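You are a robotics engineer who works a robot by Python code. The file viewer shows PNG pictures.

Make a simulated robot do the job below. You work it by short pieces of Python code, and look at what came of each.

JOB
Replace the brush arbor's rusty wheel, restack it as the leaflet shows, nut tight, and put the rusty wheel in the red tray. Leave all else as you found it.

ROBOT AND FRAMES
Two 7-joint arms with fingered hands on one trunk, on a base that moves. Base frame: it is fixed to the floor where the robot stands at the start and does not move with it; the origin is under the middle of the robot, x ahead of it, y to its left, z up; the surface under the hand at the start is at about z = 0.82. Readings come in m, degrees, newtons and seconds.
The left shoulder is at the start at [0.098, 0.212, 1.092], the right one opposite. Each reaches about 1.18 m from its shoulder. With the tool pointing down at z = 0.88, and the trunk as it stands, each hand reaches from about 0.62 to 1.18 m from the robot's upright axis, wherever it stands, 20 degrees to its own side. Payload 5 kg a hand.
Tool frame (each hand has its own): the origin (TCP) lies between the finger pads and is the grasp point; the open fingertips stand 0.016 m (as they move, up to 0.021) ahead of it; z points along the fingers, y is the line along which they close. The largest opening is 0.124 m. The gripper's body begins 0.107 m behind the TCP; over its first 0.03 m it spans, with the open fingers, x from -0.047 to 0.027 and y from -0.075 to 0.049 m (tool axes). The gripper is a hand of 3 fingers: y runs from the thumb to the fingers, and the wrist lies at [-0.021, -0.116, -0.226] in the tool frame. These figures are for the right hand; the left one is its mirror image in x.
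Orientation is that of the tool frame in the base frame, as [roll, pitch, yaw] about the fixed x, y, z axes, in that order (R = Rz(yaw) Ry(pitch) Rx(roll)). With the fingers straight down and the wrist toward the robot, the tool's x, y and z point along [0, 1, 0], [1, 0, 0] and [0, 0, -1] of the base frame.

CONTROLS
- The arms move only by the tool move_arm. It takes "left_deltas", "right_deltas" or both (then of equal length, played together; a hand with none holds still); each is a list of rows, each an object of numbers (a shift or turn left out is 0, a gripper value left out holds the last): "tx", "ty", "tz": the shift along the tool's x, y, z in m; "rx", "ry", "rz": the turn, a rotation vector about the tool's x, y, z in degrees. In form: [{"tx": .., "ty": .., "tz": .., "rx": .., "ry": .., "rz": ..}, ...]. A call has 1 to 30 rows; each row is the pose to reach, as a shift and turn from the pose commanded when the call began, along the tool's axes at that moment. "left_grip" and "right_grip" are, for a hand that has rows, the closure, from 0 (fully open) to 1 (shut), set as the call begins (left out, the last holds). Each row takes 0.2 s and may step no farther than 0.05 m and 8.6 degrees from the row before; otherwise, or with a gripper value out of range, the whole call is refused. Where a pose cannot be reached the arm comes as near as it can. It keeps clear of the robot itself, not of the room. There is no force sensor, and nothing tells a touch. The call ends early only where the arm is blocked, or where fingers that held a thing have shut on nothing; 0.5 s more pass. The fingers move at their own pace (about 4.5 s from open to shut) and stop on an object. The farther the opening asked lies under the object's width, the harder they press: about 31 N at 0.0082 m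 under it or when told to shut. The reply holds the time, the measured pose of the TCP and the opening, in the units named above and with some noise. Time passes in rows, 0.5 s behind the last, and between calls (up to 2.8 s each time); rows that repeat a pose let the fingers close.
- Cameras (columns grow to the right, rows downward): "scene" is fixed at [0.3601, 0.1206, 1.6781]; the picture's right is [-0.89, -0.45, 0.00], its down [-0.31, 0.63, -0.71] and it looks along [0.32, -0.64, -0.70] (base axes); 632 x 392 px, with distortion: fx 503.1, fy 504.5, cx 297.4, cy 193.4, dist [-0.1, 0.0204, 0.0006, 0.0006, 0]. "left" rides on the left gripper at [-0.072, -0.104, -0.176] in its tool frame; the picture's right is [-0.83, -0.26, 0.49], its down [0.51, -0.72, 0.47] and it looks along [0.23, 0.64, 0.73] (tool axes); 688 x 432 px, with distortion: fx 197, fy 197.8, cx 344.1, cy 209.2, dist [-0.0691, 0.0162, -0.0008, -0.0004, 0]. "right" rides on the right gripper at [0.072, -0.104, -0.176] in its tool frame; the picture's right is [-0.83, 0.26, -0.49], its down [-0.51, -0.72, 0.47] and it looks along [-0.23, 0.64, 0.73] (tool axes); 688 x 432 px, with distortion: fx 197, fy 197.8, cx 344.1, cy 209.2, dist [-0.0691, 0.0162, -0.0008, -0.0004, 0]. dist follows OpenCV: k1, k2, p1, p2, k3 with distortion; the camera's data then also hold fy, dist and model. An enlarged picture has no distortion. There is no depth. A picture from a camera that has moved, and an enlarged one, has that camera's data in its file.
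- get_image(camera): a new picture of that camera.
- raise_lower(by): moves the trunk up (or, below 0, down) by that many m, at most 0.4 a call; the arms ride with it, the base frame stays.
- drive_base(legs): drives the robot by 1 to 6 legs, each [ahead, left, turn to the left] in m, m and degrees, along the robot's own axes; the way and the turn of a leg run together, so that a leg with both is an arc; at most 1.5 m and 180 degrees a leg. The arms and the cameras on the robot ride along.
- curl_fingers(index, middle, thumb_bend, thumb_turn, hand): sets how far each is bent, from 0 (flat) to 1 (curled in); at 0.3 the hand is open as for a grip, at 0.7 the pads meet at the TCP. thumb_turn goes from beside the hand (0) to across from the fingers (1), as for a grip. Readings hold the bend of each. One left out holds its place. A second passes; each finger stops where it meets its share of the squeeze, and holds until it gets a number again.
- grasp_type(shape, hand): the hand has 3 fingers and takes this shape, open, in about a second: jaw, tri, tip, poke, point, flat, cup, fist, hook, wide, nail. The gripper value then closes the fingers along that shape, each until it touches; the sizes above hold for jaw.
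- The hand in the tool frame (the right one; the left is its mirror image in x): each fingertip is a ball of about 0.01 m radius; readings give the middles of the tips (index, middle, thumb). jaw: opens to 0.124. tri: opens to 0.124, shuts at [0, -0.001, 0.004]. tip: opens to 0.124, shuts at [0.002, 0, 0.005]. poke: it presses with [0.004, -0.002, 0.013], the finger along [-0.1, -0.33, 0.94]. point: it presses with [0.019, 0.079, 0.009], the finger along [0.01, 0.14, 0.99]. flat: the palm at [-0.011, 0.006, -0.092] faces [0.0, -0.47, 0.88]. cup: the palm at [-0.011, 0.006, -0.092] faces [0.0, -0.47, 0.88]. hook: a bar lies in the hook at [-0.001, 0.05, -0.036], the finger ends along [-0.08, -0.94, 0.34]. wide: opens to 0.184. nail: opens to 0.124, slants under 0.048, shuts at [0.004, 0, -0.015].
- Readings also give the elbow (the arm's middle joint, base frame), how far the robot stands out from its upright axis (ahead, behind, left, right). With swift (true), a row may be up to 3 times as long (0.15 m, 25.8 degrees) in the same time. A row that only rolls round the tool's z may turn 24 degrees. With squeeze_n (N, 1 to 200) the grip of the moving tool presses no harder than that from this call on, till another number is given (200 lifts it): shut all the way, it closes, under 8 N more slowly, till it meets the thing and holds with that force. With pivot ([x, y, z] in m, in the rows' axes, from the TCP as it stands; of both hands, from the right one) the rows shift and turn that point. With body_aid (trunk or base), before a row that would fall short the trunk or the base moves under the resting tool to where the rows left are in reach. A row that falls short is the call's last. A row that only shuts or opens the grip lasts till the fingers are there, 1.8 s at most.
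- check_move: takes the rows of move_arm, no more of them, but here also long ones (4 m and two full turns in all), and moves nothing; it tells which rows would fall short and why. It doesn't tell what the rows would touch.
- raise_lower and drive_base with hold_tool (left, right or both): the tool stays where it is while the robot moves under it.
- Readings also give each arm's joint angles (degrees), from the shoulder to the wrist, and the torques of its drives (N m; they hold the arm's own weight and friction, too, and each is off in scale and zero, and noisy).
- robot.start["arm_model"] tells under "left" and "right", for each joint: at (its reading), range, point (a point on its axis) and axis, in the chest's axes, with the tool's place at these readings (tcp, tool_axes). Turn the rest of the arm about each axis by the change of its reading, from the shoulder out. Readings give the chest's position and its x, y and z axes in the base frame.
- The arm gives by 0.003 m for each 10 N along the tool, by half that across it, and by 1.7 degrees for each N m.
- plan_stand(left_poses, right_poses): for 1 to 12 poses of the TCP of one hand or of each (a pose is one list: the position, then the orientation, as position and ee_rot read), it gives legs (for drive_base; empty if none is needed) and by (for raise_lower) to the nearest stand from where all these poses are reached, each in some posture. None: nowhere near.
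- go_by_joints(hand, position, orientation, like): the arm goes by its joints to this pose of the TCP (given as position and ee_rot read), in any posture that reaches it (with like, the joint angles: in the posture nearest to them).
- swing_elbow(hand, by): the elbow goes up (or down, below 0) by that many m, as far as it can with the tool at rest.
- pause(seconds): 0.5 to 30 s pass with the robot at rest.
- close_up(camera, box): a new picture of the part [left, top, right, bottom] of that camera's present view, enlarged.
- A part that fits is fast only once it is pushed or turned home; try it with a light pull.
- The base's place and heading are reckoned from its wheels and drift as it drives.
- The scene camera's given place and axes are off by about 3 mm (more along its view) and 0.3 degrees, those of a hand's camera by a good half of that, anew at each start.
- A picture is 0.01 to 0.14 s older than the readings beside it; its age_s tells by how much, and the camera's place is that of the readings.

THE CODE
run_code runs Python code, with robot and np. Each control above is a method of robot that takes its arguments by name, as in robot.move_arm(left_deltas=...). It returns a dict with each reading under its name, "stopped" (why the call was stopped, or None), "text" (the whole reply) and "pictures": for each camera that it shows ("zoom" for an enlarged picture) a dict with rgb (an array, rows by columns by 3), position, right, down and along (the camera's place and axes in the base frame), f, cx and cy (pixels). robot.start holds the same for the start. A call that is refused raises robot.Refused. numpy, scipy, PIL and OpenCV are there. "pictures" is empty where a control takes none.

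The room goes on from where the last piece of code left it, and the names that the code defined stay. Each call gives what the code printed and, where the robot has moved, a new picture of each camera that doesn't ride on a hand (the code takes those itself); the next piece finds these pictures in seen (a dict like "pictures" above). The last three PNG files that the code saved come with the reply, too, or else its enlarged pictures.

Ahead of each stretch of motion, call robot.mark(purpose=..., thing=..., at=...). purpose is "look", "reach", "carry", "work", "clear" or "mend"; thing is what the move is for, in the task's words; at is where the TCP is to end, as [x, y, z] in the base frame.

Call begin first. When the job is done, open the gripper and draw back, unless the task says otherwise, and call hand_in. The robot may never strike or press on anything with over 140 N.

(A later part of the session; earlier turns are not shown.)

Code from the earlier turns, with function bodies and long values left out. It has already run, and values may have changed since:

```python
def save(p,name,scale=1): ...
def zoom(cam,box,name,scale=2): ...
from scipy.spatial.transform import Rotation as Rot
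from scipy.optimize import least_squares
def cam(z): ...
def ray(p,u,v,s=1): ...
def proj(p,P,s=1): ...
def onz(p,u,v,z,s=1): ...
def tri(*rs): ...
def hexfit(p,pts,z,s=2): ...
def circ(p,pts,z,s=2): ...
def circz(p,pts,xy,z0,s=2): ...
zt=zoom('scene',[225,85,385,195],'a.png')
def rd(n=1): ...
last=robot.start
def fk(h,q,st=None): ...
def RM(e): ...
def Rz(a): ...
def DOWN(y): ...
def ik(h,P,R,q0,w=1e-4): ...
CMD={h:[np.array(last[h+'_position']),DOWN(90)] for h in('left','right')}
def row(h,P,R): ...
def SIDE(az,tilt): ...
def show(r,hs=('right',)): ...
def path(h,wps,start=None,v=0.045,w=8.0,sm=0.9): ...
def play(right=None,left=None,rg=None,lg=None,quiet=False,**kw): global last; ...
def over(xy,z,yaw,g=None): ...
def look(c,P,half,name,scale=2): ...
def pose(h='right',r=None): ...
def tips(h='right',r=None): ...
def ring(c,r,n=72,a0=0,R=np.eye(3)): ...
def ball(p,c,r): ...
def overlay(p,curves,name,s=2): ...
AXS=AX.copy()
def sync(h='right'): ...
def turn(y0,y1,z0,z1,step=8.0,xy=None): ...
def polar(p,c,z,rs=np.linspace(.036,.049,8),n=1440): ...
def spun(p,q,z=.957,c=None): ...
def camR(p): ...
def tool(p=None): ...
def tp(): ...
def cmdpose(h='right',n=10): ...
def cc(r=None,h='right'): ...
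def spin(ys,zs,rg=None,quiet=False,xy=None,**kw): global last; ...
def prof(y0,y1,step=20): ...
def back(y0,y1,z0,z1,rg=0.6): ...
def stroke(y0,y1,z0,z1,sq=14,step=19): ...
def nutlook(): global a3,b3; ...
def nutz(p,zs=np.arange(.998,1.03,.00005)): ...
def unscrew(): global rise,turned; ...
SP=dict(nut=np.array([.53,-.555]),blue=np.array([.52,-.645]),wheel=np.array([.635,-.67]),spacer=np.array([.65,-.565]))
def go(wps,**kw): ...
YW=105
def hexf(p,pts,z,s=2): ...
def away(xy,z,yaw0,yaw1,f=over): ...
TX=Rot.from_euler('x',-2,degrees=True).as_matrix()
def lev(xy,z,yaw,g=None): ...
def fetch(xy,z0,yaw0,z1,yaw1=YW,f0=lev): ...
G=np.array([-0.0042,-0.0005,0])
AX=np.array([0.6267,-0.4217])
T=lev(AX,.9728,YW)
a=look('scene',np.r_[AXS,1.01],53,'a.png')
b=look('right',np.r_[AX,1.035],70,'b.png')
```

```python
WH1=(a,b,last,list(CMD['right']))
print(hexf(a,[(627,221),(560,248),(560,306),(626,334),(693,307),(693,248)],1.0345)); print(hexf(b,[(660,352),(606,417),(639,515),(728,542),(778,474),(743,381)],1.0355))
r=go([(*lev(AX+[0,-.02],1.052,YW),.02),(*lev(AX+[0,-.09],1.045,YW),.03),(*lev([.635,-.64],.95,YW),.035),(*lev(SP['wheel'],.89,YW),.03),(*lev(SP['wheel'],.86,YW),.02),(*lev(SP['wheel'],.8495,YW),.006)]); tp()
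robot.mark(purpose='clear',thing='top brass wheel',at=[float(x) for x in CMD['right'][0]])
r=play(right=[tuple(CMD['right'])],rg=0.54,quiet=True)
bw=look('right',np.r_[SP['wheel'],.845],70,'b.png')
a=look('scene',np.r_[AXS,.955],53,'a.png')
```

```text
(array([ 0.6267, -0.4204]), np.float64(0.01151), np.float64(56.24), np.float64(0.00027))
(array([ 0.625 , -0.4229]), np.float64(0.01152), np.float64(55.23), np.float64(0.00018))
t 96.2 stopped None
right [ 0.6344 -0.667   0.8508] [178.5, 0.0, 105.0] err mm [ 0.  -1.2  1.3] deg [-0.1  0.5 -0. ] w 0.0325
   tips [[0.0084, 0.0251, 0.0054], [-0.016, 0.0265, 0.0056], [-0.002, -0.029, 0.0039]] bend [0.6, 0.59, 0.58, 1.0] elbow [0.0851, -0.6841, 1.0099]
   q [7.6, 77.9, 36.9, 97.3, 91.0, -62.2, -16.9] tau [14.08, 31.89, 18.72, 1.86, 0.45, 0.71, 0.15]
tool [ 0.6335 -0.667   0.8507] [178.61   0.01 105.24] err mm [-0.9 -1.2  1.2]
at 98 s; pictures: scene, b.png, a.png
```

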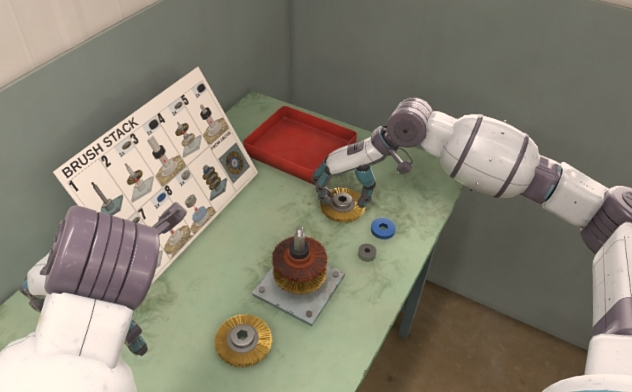

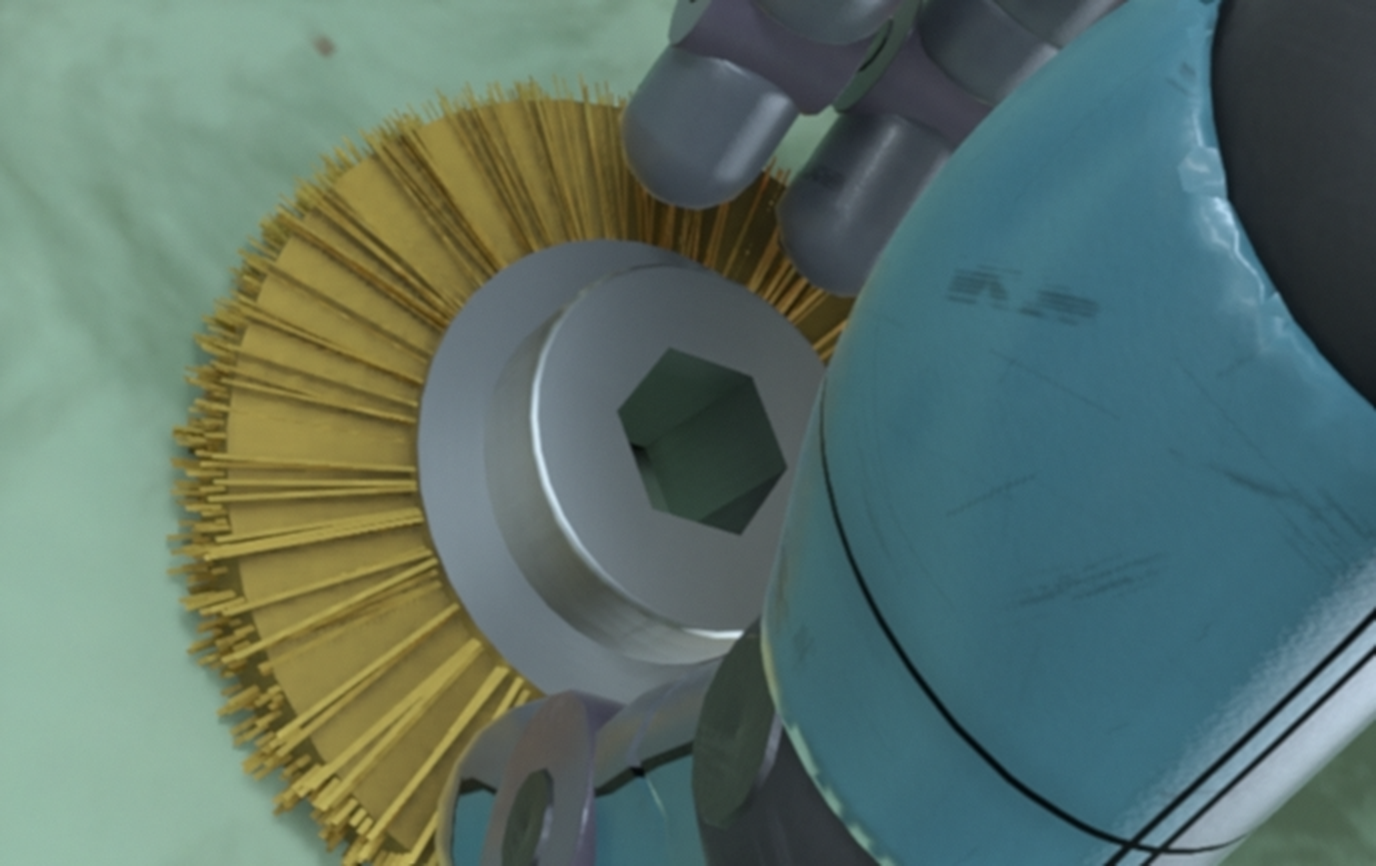

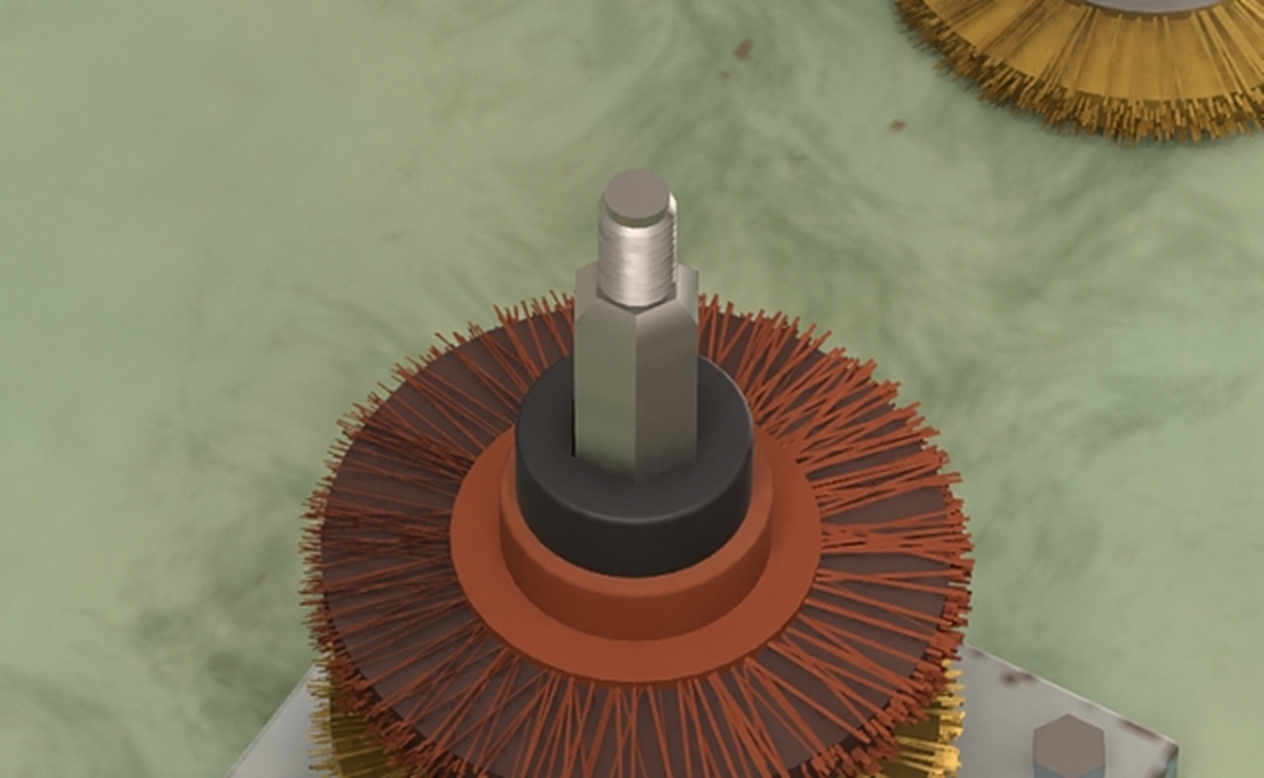

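```python
SPC0=a
print('sp top',circz(a,[(515,432),(753,432),(635,521)],AXS,.945))
print('sp bot',circz(a,[(635,577),(517,487),(752,487)],AXS,.93))
print('hub top',circz(a,[(635,592),(501,490),(772,490)],AXS,.93))
print('flange',circz(a,[(635,681),(451,538),(821,538)],AXS,.92))
print('hex top',circz(a,[(575,270),(575,321),(698,270),(698,321)],AXS,.98), circz(a,[(636,316),(596,297),(677,297)],AXS,.98))
AX=np.array([0.6267,-0.4219]); G=np.array([-0.0046,-0.0002,0])
T=lev(AX,.9465,YW)
robot.mark(purpose='reach',thing='black spacer',at=[float(x) for x in T[0]])
r=go(fetch(SP['wheel'],.85,YW,.96)+[(*T,.01)],rg=0.58); tp()
cw=look('scene',np.r_[SP['wheel'],.84],53,'c.png')
if not r['stopped']:
    r=play(right=[T],rg=1.0,squeeze_n=14); tp(); print(cc())
aS=look('scene',np.r_[AXS,.965],53,'a.png'); bS=look('right',np.r_[AX,.945],70,'b.png')
```

```text
sp top (array([0.9456, 0.0188]), np.float64(0.000505261300517635))
sp bot (array([0.9315, 0.0187]), np.float64(0.00039064221211640784))
hub top (array([0.9314, 0.0216]), np.float64(7.161770058488129e-05))
flange (array([0.9193, 0.0298]), np.float64(0.00011921609185176762))
hex top (array([0.9775, 0.0108]), np.float64(0.00018367398962089616)) (array([0.9807, 0.007 ]), np.float64(0.00019106109622238354))
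t 101.4 stopped None
right [ 0.6244 -0.4178  0.9466] [178.3, -0.1, 105.0] err mm [-1.3 -0.4  0.1] deg [0.  0.3 0. ] w 0.0513
   tips [[0.0091, 0.0352, 0.0044], [-0.0161, 0.0358, 0.0049], [0.0004, -0.0367, 0.0036]] bend [0.53, 0.53, 0.54, 1.0] elbow [0.1347, -0.689, 1.0992]
   q [10.0, 90.0, 36.4, 124.4, 82.2, -62.3, 22.1] tau [19.13, 26.1, 19.01, -2.1, -0.08, 1.35, 0.13]
tool [ 0.6235 -0.4171  0.9463] [178.27   0.06 105.12] err mm [-2.2  0.3 -0.2]
t 103.1 stopped None
right [ 0.6244 -0.4179  0.9469] [178.3, -0.1, 105.0] err mm [-1.3 -0.5  0.4] deg [0.  0.3 0. ] w 0.0304
   tips [[0.0096, 0.0241, 0.005], [-0.0166, 0.0256, 0.005], [0.0012, -0.0256, 0.0033]] bend [0.61, 0.6, 0.6, 1.0] elbow [0.1347, -0.689, 1.0992]
   q [10.1, 89.9, 36.4, 124.4, 82.1, -62.3, 22.1] tau [19.01, 26.01, 19.05, -2.44, -0.08, 1.29, 0.17]
tool [ 0.6235 -0.4172  0.9465] [178.24   0.08 105.12] err mm [-2.2  0.2  0. ]
(array([-0.0049,  0.001 ]), np.float64(0.027268486046294404))
at 103 s; pictures: scene, c.png, a.png, b.png
```

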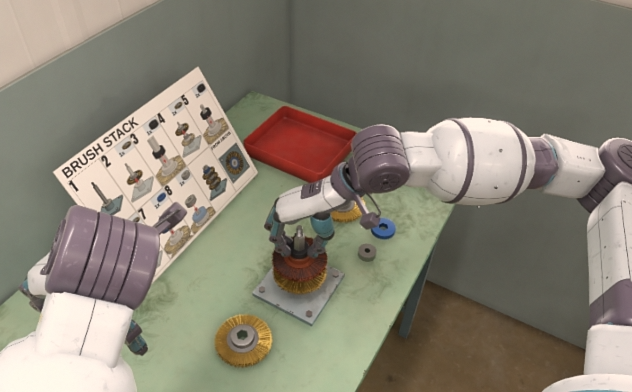

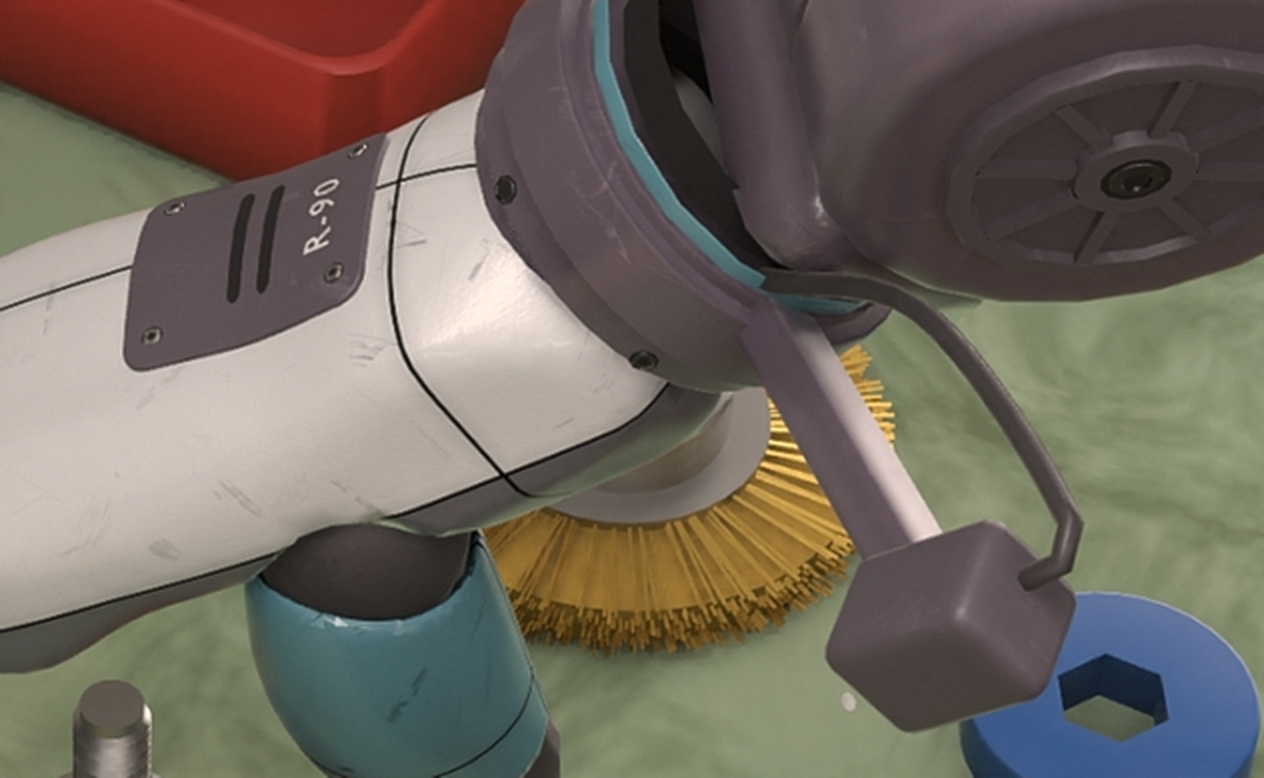

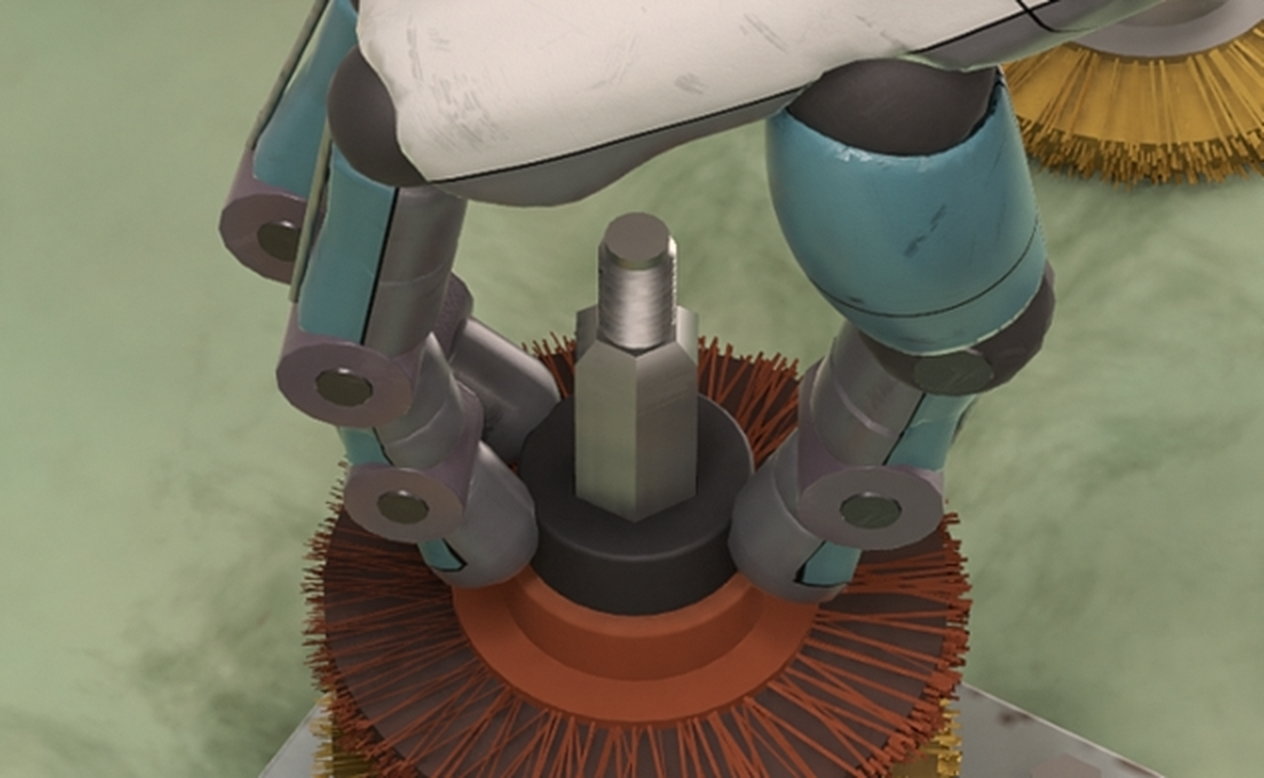

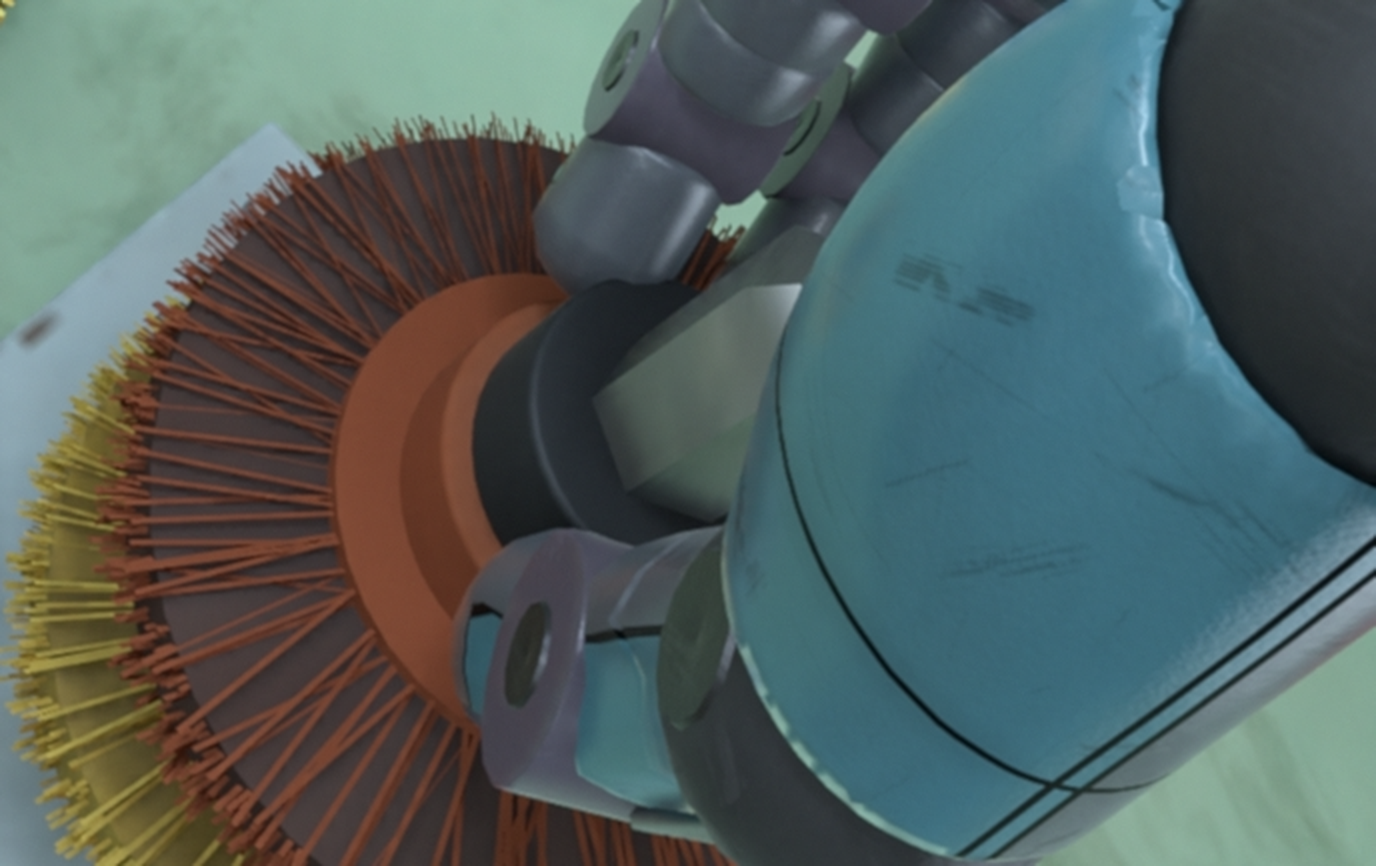

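```python
SP['spacer']=np.array([.632,-.555])
robot.mark(purpose='carry',thing='black spacer',at=[float(x) for x in lev(SP['spacer'],.835,YW)[0]])
r=go([(*lev(AX,.995,YW),.008),(*lev(AX,1.028,YW),.012)]); tp(); print(cc())
a=look('scene',np.r_[AXS,1.0],53,'a.png'); b=look('right',np.r_[AX,1.027],70,'b.png'); SP1=(a,b,last,list(CMD['right']))
```

```text
t 105.9 stopped None
right [ 0.6262 -0.4179  1.0281] [178.3, -0.1, 105.0] err mm [ 0.5 -0.5  0.1] deg [0.  0.3 0. ] w 0.0289
   tips [[0.0094, 0.023, 0.0046], [-0.0153, 0.0249, 0.0046], [0.0004, -0.0253, 0.0047]] bend [0.61, 0.6, 0.61, 1.0] elbow [0.1438, -0.6892, 1.1269]
   q [8.0, 93.5, 47.3, 121.4, 89.6, -68.2, 21.0] tau [20.0, 26.33, 18.2, -3.64, 0.09, 1.4, 0.13]
tool [ 0.6255 -0.4181  1.028 ] [178.27  -0.01 105.02] err mm [-0.2 -0.7 -0.1]
(array([-0.0047,  0.0006]), np.float64(0.026451459868285333))
at 106 s; pictures: scene, a.png, b.png
```

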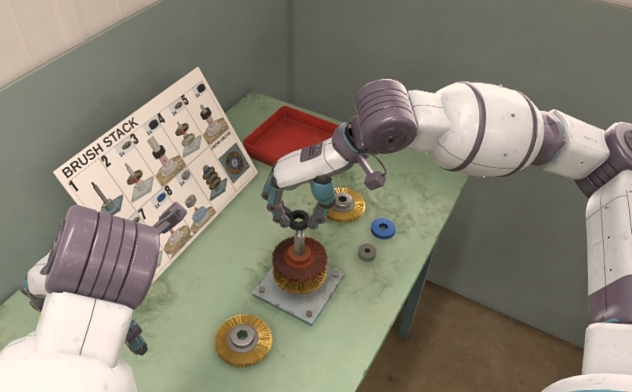

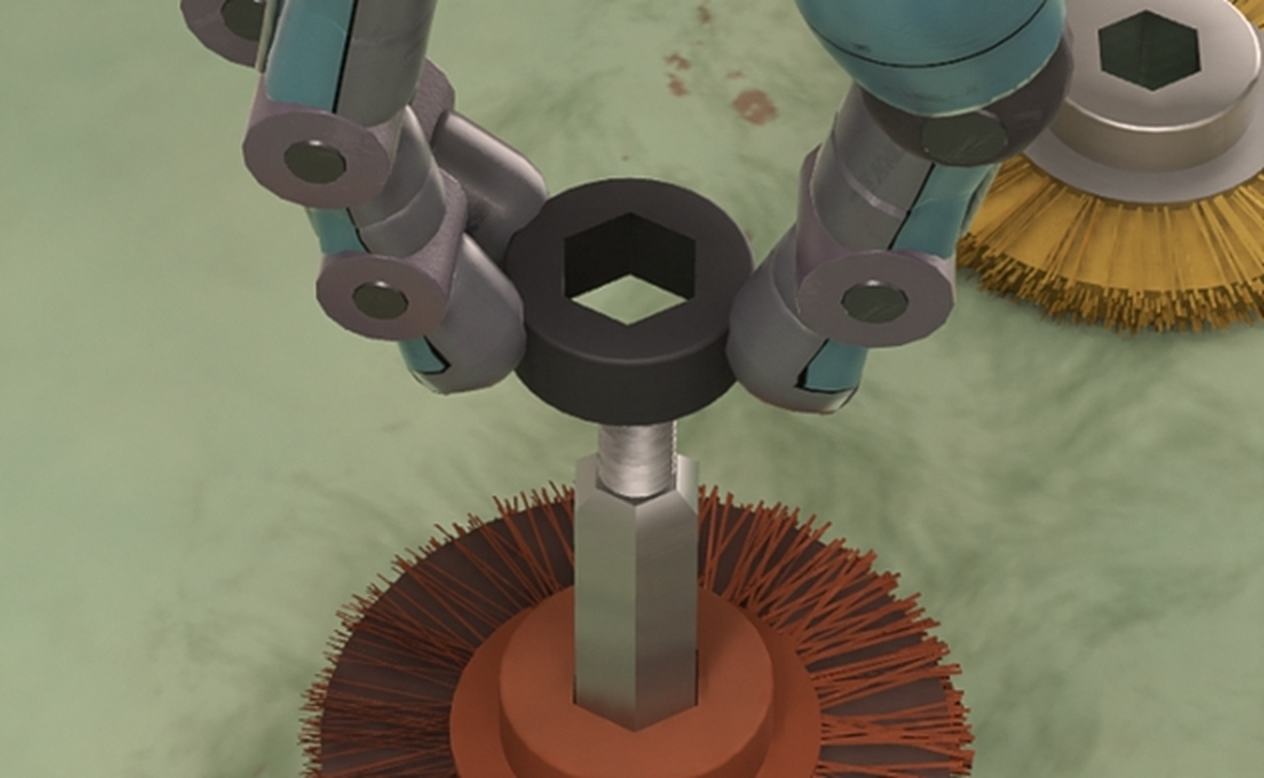

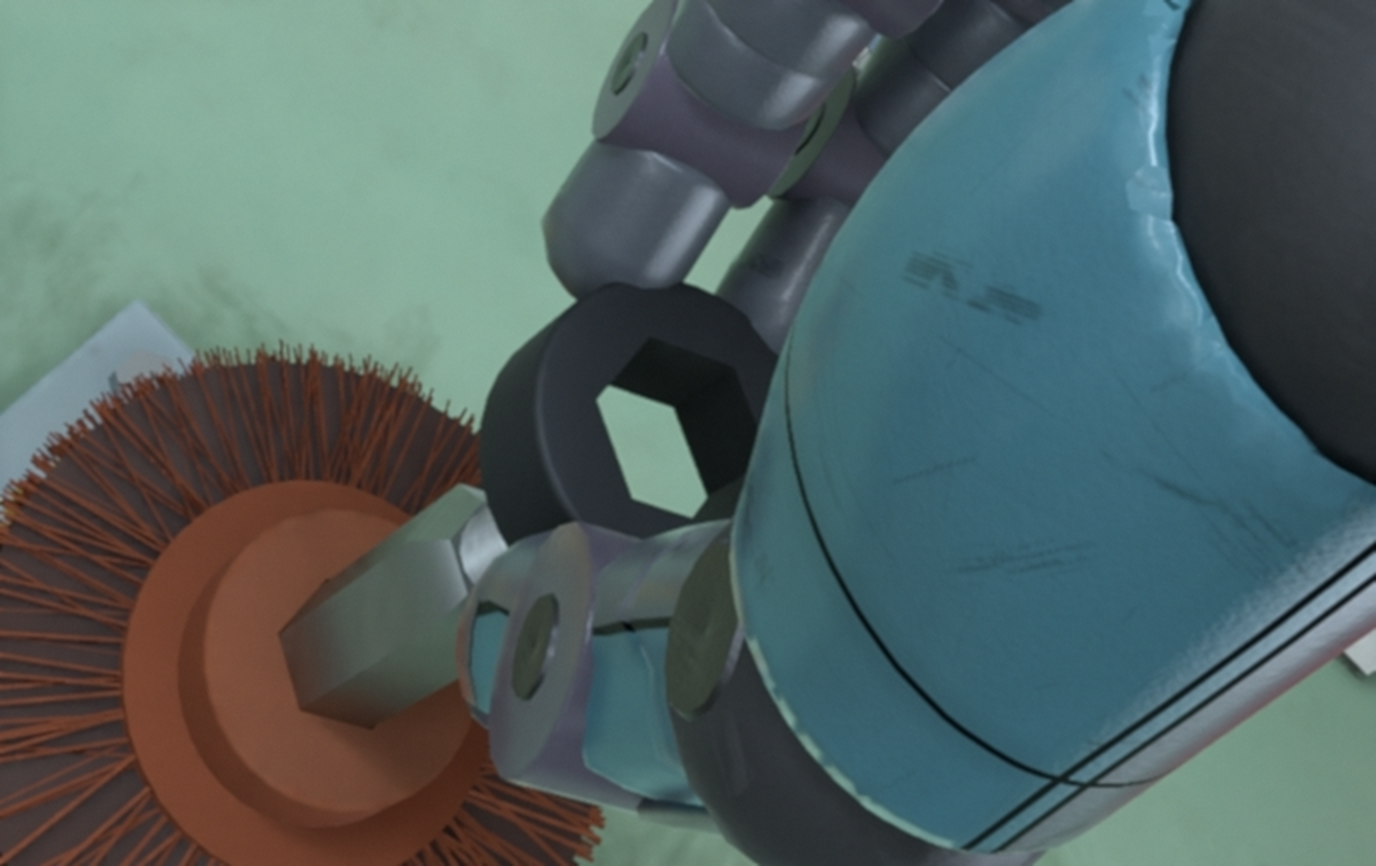

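```python
print(hexf(a,[(631,211),(564,237),(564,297),(628,326),(695,298),(695,239)],1.027))
xy=SP['spacer']
r=go([(*lev(AX+[0,-.04],1.035,YW),.025),(*lev(xy+[0,.012],.985,YW),.035),(*lev(xy,.92,YW),.035),(*lev(xy,.847,YW),.03),(*lev(xy,.8348,YW),.006)]); tp()
robot.mark(purpose='clear',thing='black spacer',at=[float(x) for x in CMD['right'][0]])
r=play(right=[tuple(CMD['right'])],rg=0.56,quiet=True)
bs=look('right',np.r_[xy,.835],70,'c.png')
G=np.array([-0.0046,-0.0005,0])
T=lev(AX,.9342,YW)
robot.mark(purpose='reach',thing='rusty wheel',at=[float(x) for x in T[0]])
r=go([(*lev(xy,.87,YW),.025),(*lev(xy+[0,.008],.975,YW),.045),(*lev(AX+[0,-.05],1.035,YW),.04),(*lev(AX,1.03,YW),.03),(*lev(AX,.95,YW),.025),(*T,.008)]); tp()
if not r['stopped']:
    r=play(right=[T],rg=1.0,squeeze_n=18); tp(); print(cc())
aR=look('scene',np.r_[AXS,.955],53,'a.png'); bR=look('right',np.r_[AX,.935],70,'b.png')
```

```text
(array([ 0.6279, -0.4201]), np.float64(0.01147), np.float64(55.73), np.float64(0.00044))
t 108.8 stopped None
right [ 0.631  -0.5505  0.8375] [178.3, 0.0, 105.1] err mm [-0.   0.   2.7] deg [-0.1  0.3  0.1] w 0.029
   tips [[0.0094, 0.023, 0.0046], [-0.0153, 0.0249, 0.0046], [-0.0006, -0.0249, 0.0032]] bend [0.61, 0.6, 0.61, 1.0] elbow [0.0861, -0.6854, 1.0132]
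   q [4.8, 78.7, 34.7, 111.8, 82.1, -57.7, 0.2] tau [12.95, 28.08, 17.75, 1.68, 0.31, 0.81, 0.04]
tool [ 0.6305 -0.5517  0.8384] [178.37   0.06 105.17] err mm [-0.5 -1.2  3.5]
t 113.8 stopped None
right [ 0.6242 -0.4178  0.9363] [178.3, 0.0, 105.2] err mm [-1.8 -0.5  2.1] deg [-0.1  0.3  0.2] w 0.056
   tips [[0.0091, 0.0371, 0.0045], [-0.0161, 0.0361, 0.005], [0.0005, -0.0374, 0.0032]] bend [0.52, 0.52, 0.52, 1.0] elbow [0.1321, -0.6904, 1.0953]
   q [9.2, 89.8, 35.8, 124.4, 81.2, -61.3, 22.2] tau [16.68, 26.33, 16.78, -2.4, 0.14, 1.02, 0.06]
tool [ 0.6247 -0.4191  0.9368] [178.38   0.14 105.12] err mm [-1.3 -1.7  2.6]
t 115.6 stopped None
right [ 0.6261 -0.4171  0.9356] [178.4, 0.0, 105.1] err mm [0.1 0.2 1.4] deg [-0.1  0.4  0.1] w 0.0336
   tips [[0.0093, 0.0248, 0.0047], [-0.0157, 0.0268, 0.0047], [0.0001, -0.0287, 0.0037]] bend [0.6, 0.59, 0.58, 1.0] elbow [0.1292, -0.687, 1.0947]
   q [9.2, 89.9, 35.8, 124.4, 81.3, -61.2, 22.2] tau [15.72, 25.81, 16.56, -2.29, 0.22, 0.5, -0.08]
tool [ 0.6258 -0.419   0.9372] [178.39   0.11 105.18] err mm [-0.2 -1.6  3. ]
(array([-0.0053, -0.0002]), np.float64(0.028971072466423668))
at 116 s; pictures: scene, c.png, a.png, b.png
```

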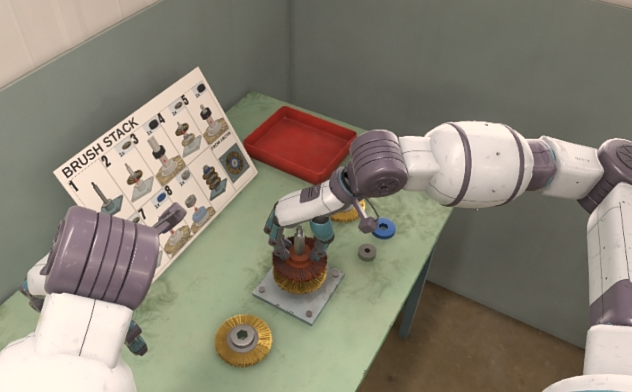

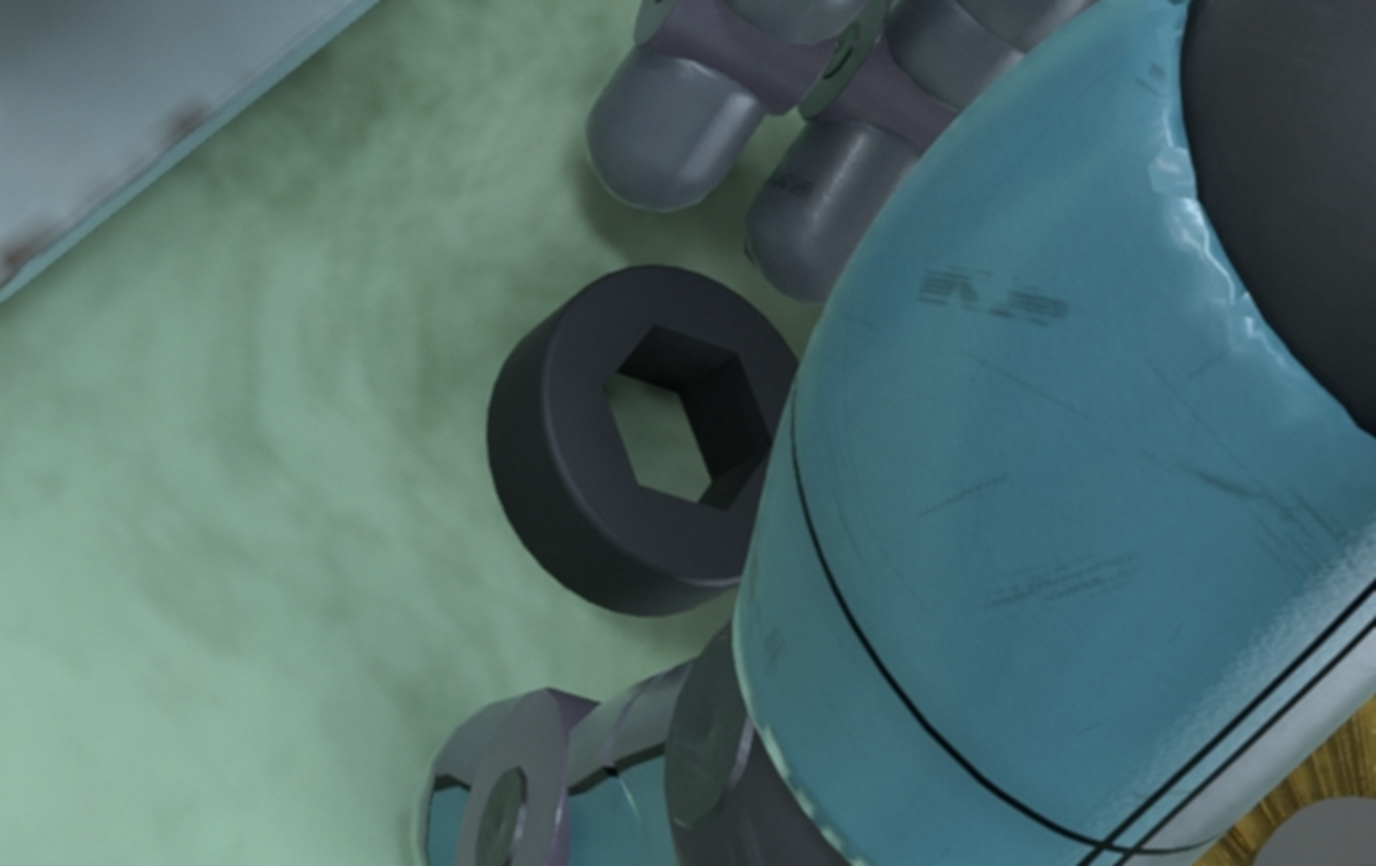

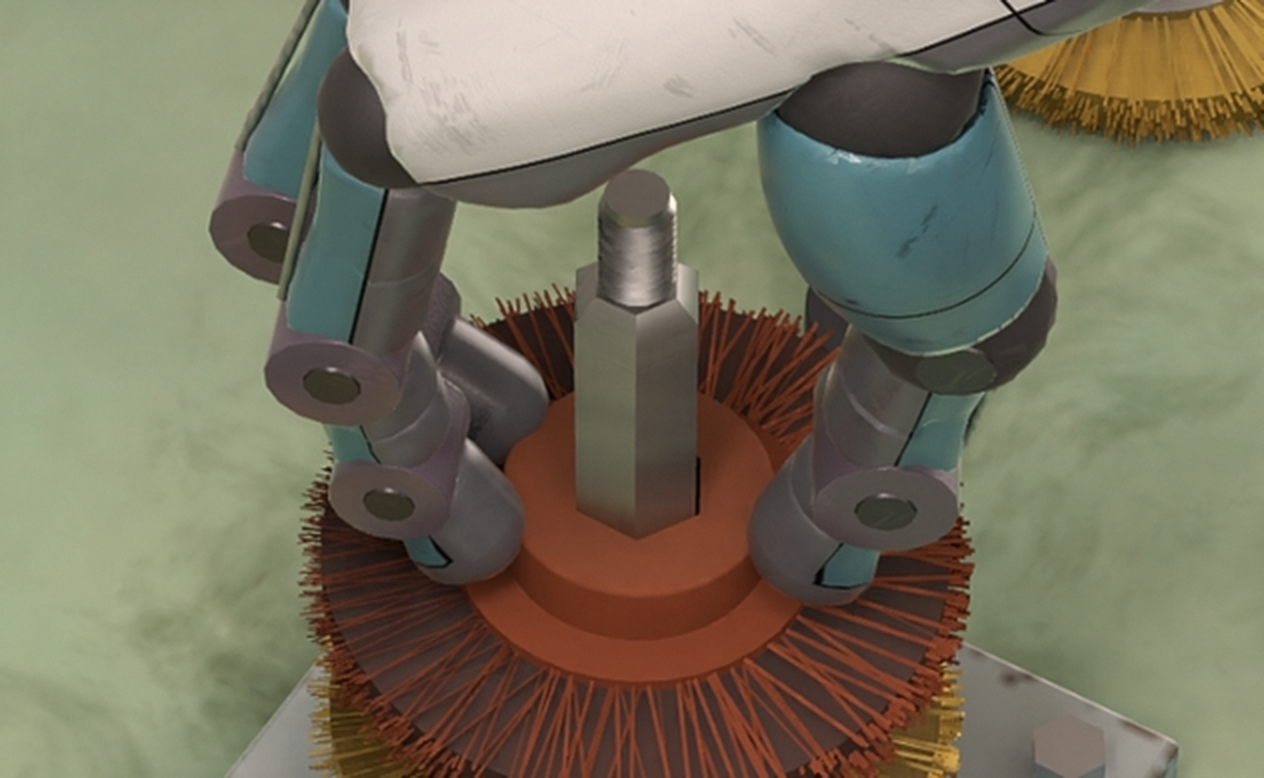

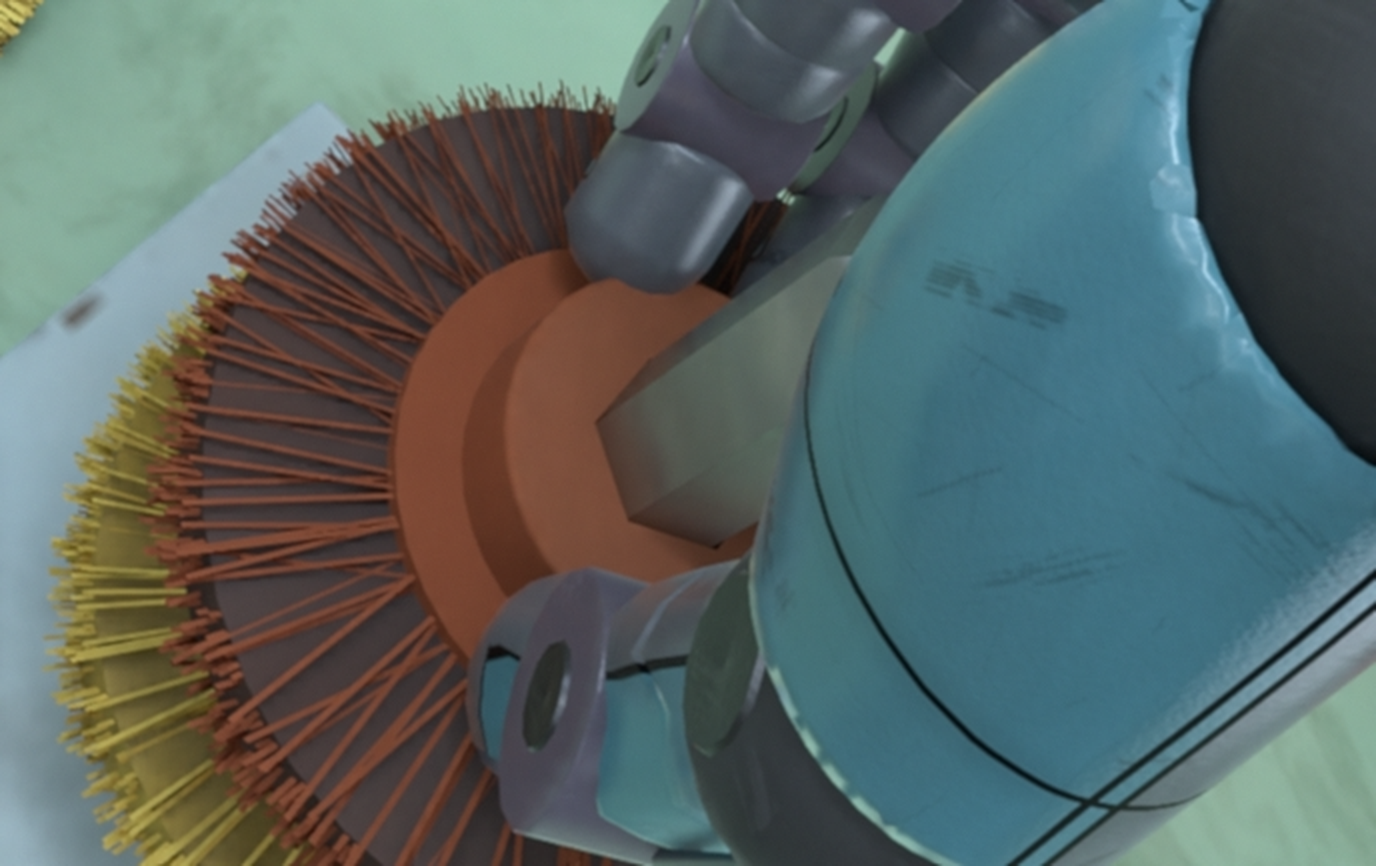

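```python
pb=onz(zt,727,713,.821,2); print('tray foot',pb,[(z,onz(zt,735,632,z,2)) for z in(.855,.86,.865)])
tc=np.array([onz(zt,u,v,.86,2) for u,v in[(742,635),(1003,335),(482,146),(190,408)]]); print(tc,tc.mean(0))
TR=tc.mean(0)[:2]+[-.015,0]
robot.mark(purpose='carry',thing='rusty wheel',at=[float(x) for x in lev(TR,.854,80)[0]])
r=go([(*lev(AX,1.012,YW),.008),(*lev(AX,1.044,YW),.012)]); tp(); print(cc())
a=look('scene',np.r_[AXS,1.01],53,'a.png'); b=look('right',np.r_[AX,1.038],70,'b.png'); RW1=(a,b,last,list(CMD['right']))
c=look('scene',np.r_[AXS,.91],53,'c.png')
print(robot.check_move(right_deltas=[row('right',*lev(TR,.95,80)),row('right',*lev(TR,.854,80))])['text'])
q,e=ik('right',*lev(TR,.854,80),last['right_joint angles']);print(q,e,fk('right',q)[2])
```

```text
tray foot [ 0.7165 -0.7081  0.821 ] [(0.855, array([ 0.717 , -0.7133,  0.855 ])), (0.86, array([ 0.7148, -0.7082,  0.86  ])), (0.865, array([ 0.7126, -0.7031,  0.865 ]))]
[[ 0.712  -0.7079  0.86  ]
 [ 0.6942 -0.9042  0.86  ]
 [ 0.9271 -0.926   0.86  ]
 [ 0.9453 -0.7297  0.86  ]] [ 0.8197 -0.8169  0.86  ]
t 118.8 stopped None
right [ 0.6258 -0.4168  1.0449] [178.2, 0.0, 105.2] err mm [-0.2  0.5  0.9] deg [-0.1  0.2  0.2] w 0.031
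   tips [[0.0093, 0.0248, 0.0047], [-0.0153, 0.0255, 0.0057], [-0.0006, -0.0301, 0.0038]] bend [0.6, 0.59, 0.58, 1.0] elbow [0.1481, -0.6854, 1.1367]
   q [9.8, 94.5, 46.9, 120.7, 91.1, -69.1, 21.0] tau [21.17, 26.56, 19.77, -5.08, 0.03, 1.61, 0.01]
tool [ 0.6255 -0.417   1.0442] [178.25   0.07 105.2 ] err mm [-0.5  0.3  0.2]
(array([-0.0037, -0.0012]), np.float64(0.029081610807755908))
every row is in reach
right fingertips at the last pose, as now bent (base frame): [[0.832, -0.808, 0.85], [0.829, -0.833, 0.849], [0.776, -0.808, 0.849]]
[-29.687  108.8463  49.5364  58.9326 111.8241 -40.8574  -9.655 ] 5.42368323858656e-05 [[ 0.0982 -0.1281  1.0928]
 [ 0.0982 -0.2118  1.0928]
 [ 0.1404 -0.3477  1.112 ]
 [ 0.2721 -0.6557  1.1462]
 [ 0.3972 -0.7286  1.13  ]
 [ 0.6805 -0.812   1.0753]
 [ 0.7145 -0.818   1.0326]]
at 119 s; pictures: scene, a.png, b.png, c.png
```

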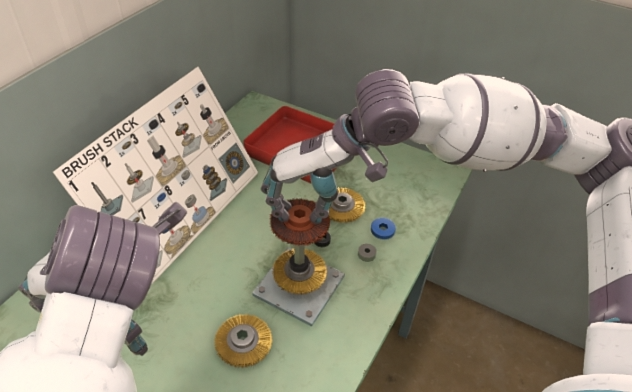

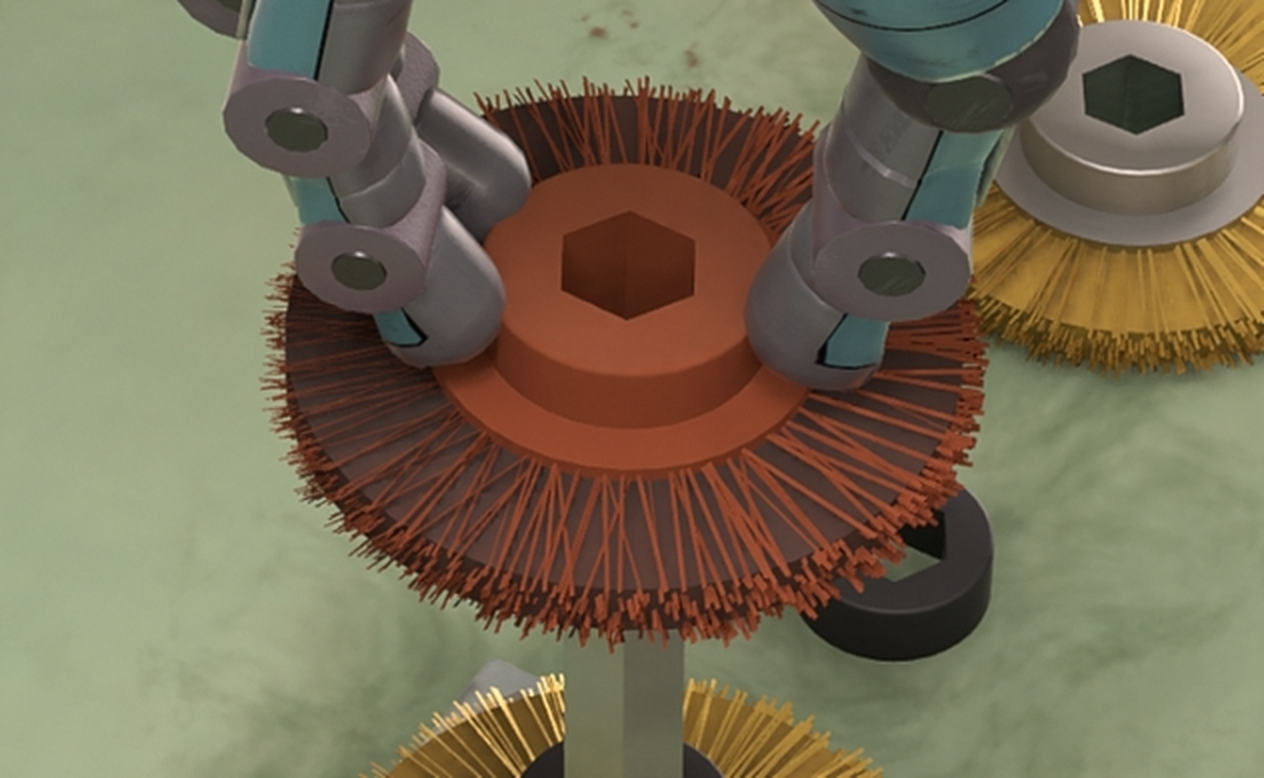

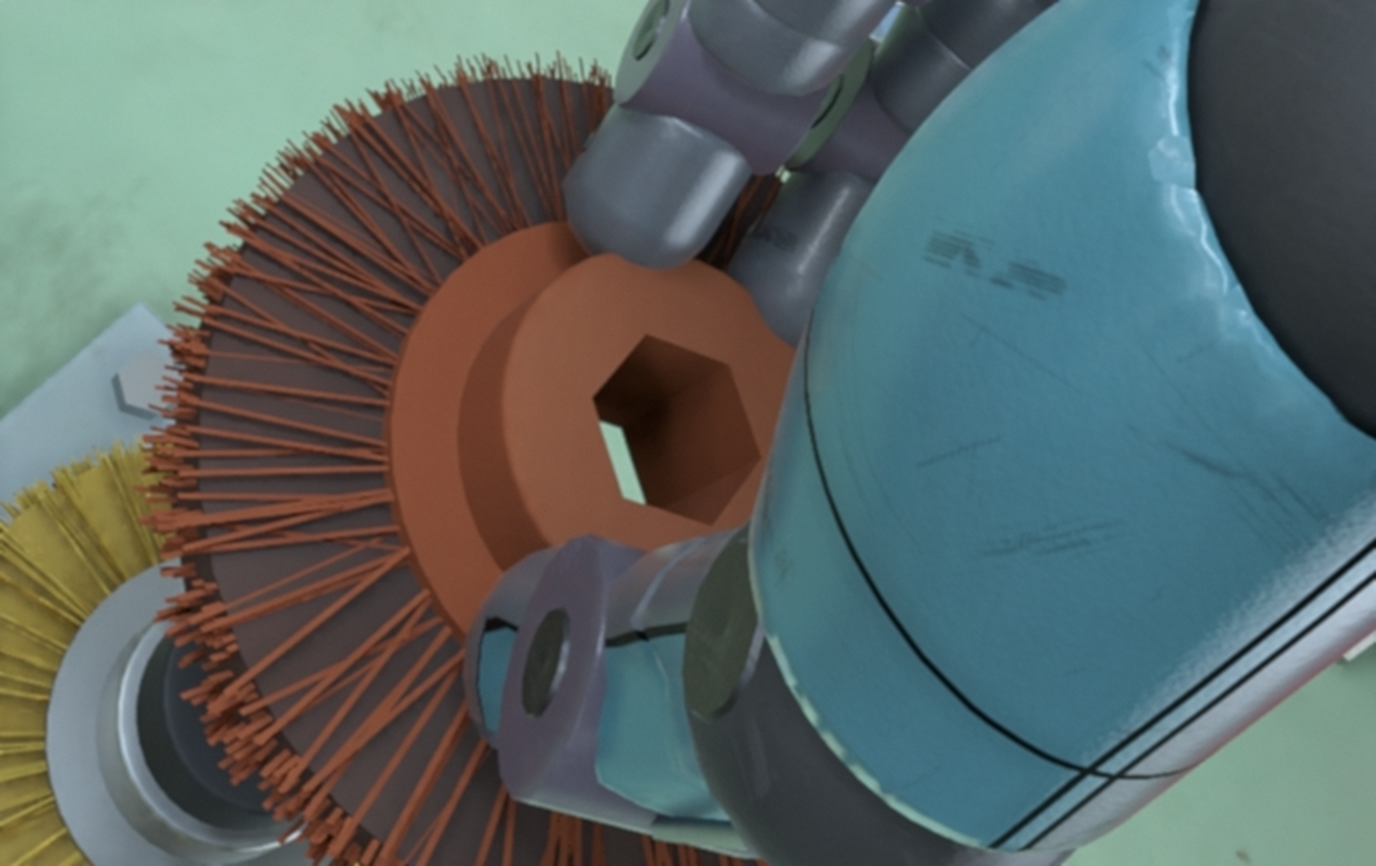

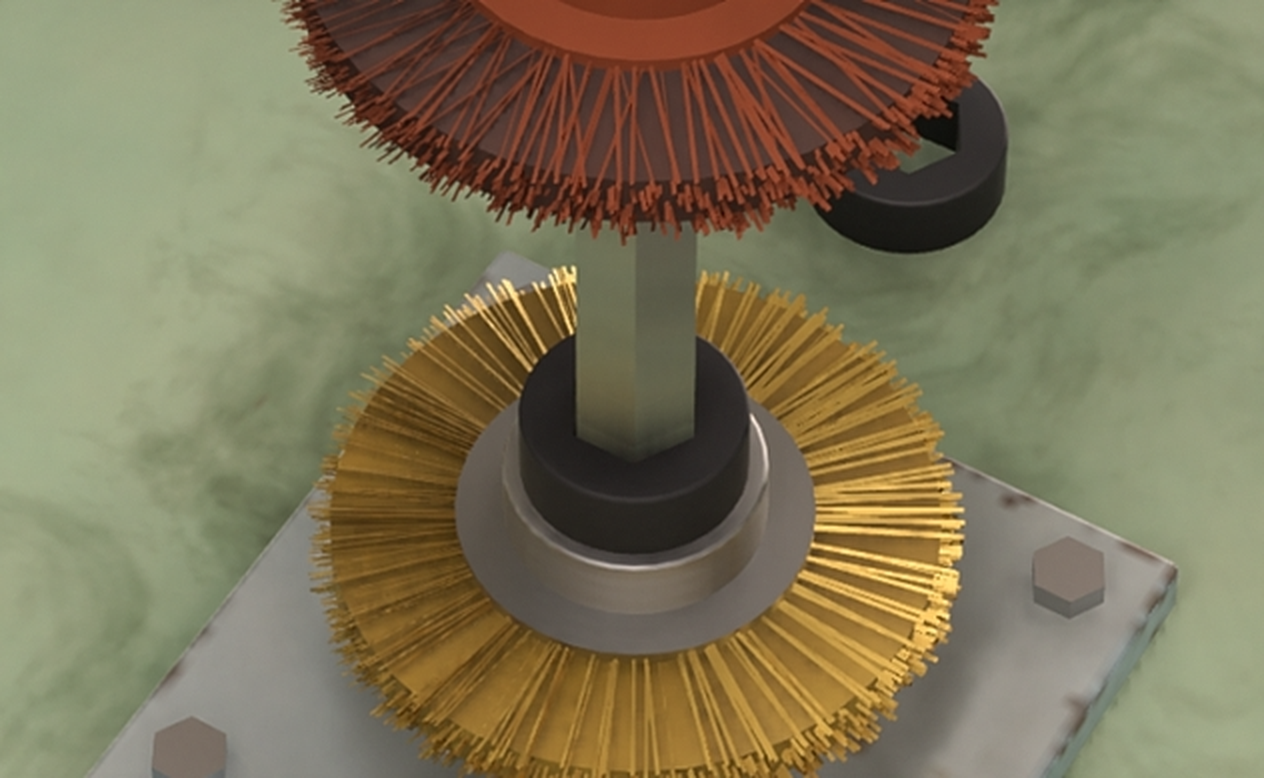

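```python
r=go([(*lev(AX+[.01,-.025],1.055,YW),.02),(*lev([.72,-.63],1.03,95),.04),(*lev(TR,.94,90),.04),(*lev(TR,.868,90),.025),(*lev(TR,.854,90),.006)]); tp()
a=look('scene',np.r_[TR,.85],75,'a.png'); b=look('right',np.r_[TR,.85],150,'b.png'); SHAFT=look('scene',np.r_[AXS,.96],53,'c.png')
```

```text
t 123.1 stopped None
right [ 0.8047 -0.812   0.8565] [178.2, -0.2, 89.9] err mm [-0.5  0.3  2.5] deg [ 0.2  0.2 -0.1] w 0.0328
   tips [[0.0103, 0.0247, 0.005], [-0.0158, 0.0257, 0.0049], [0.0002, -0.0299, 0.0036]] bend [0.61, 0.59, 0.58, 1.0] elbow [0.288, -0.6495, 1.1514]
   q [-29.8, 111.2, 46.3, 53.2, 128.6, -43.7, -30.3] tau [30.41, 15.93, 15.2, -5.53, 0.82, 1.32, -0.03]
tool [ 0.8045 -0.813   0.8576] [178.31  -0.03  89.97] err mm [-0.7 -0.7  3.5]
at 123 s; pictures: scene, a.png, b.png, c.png
```

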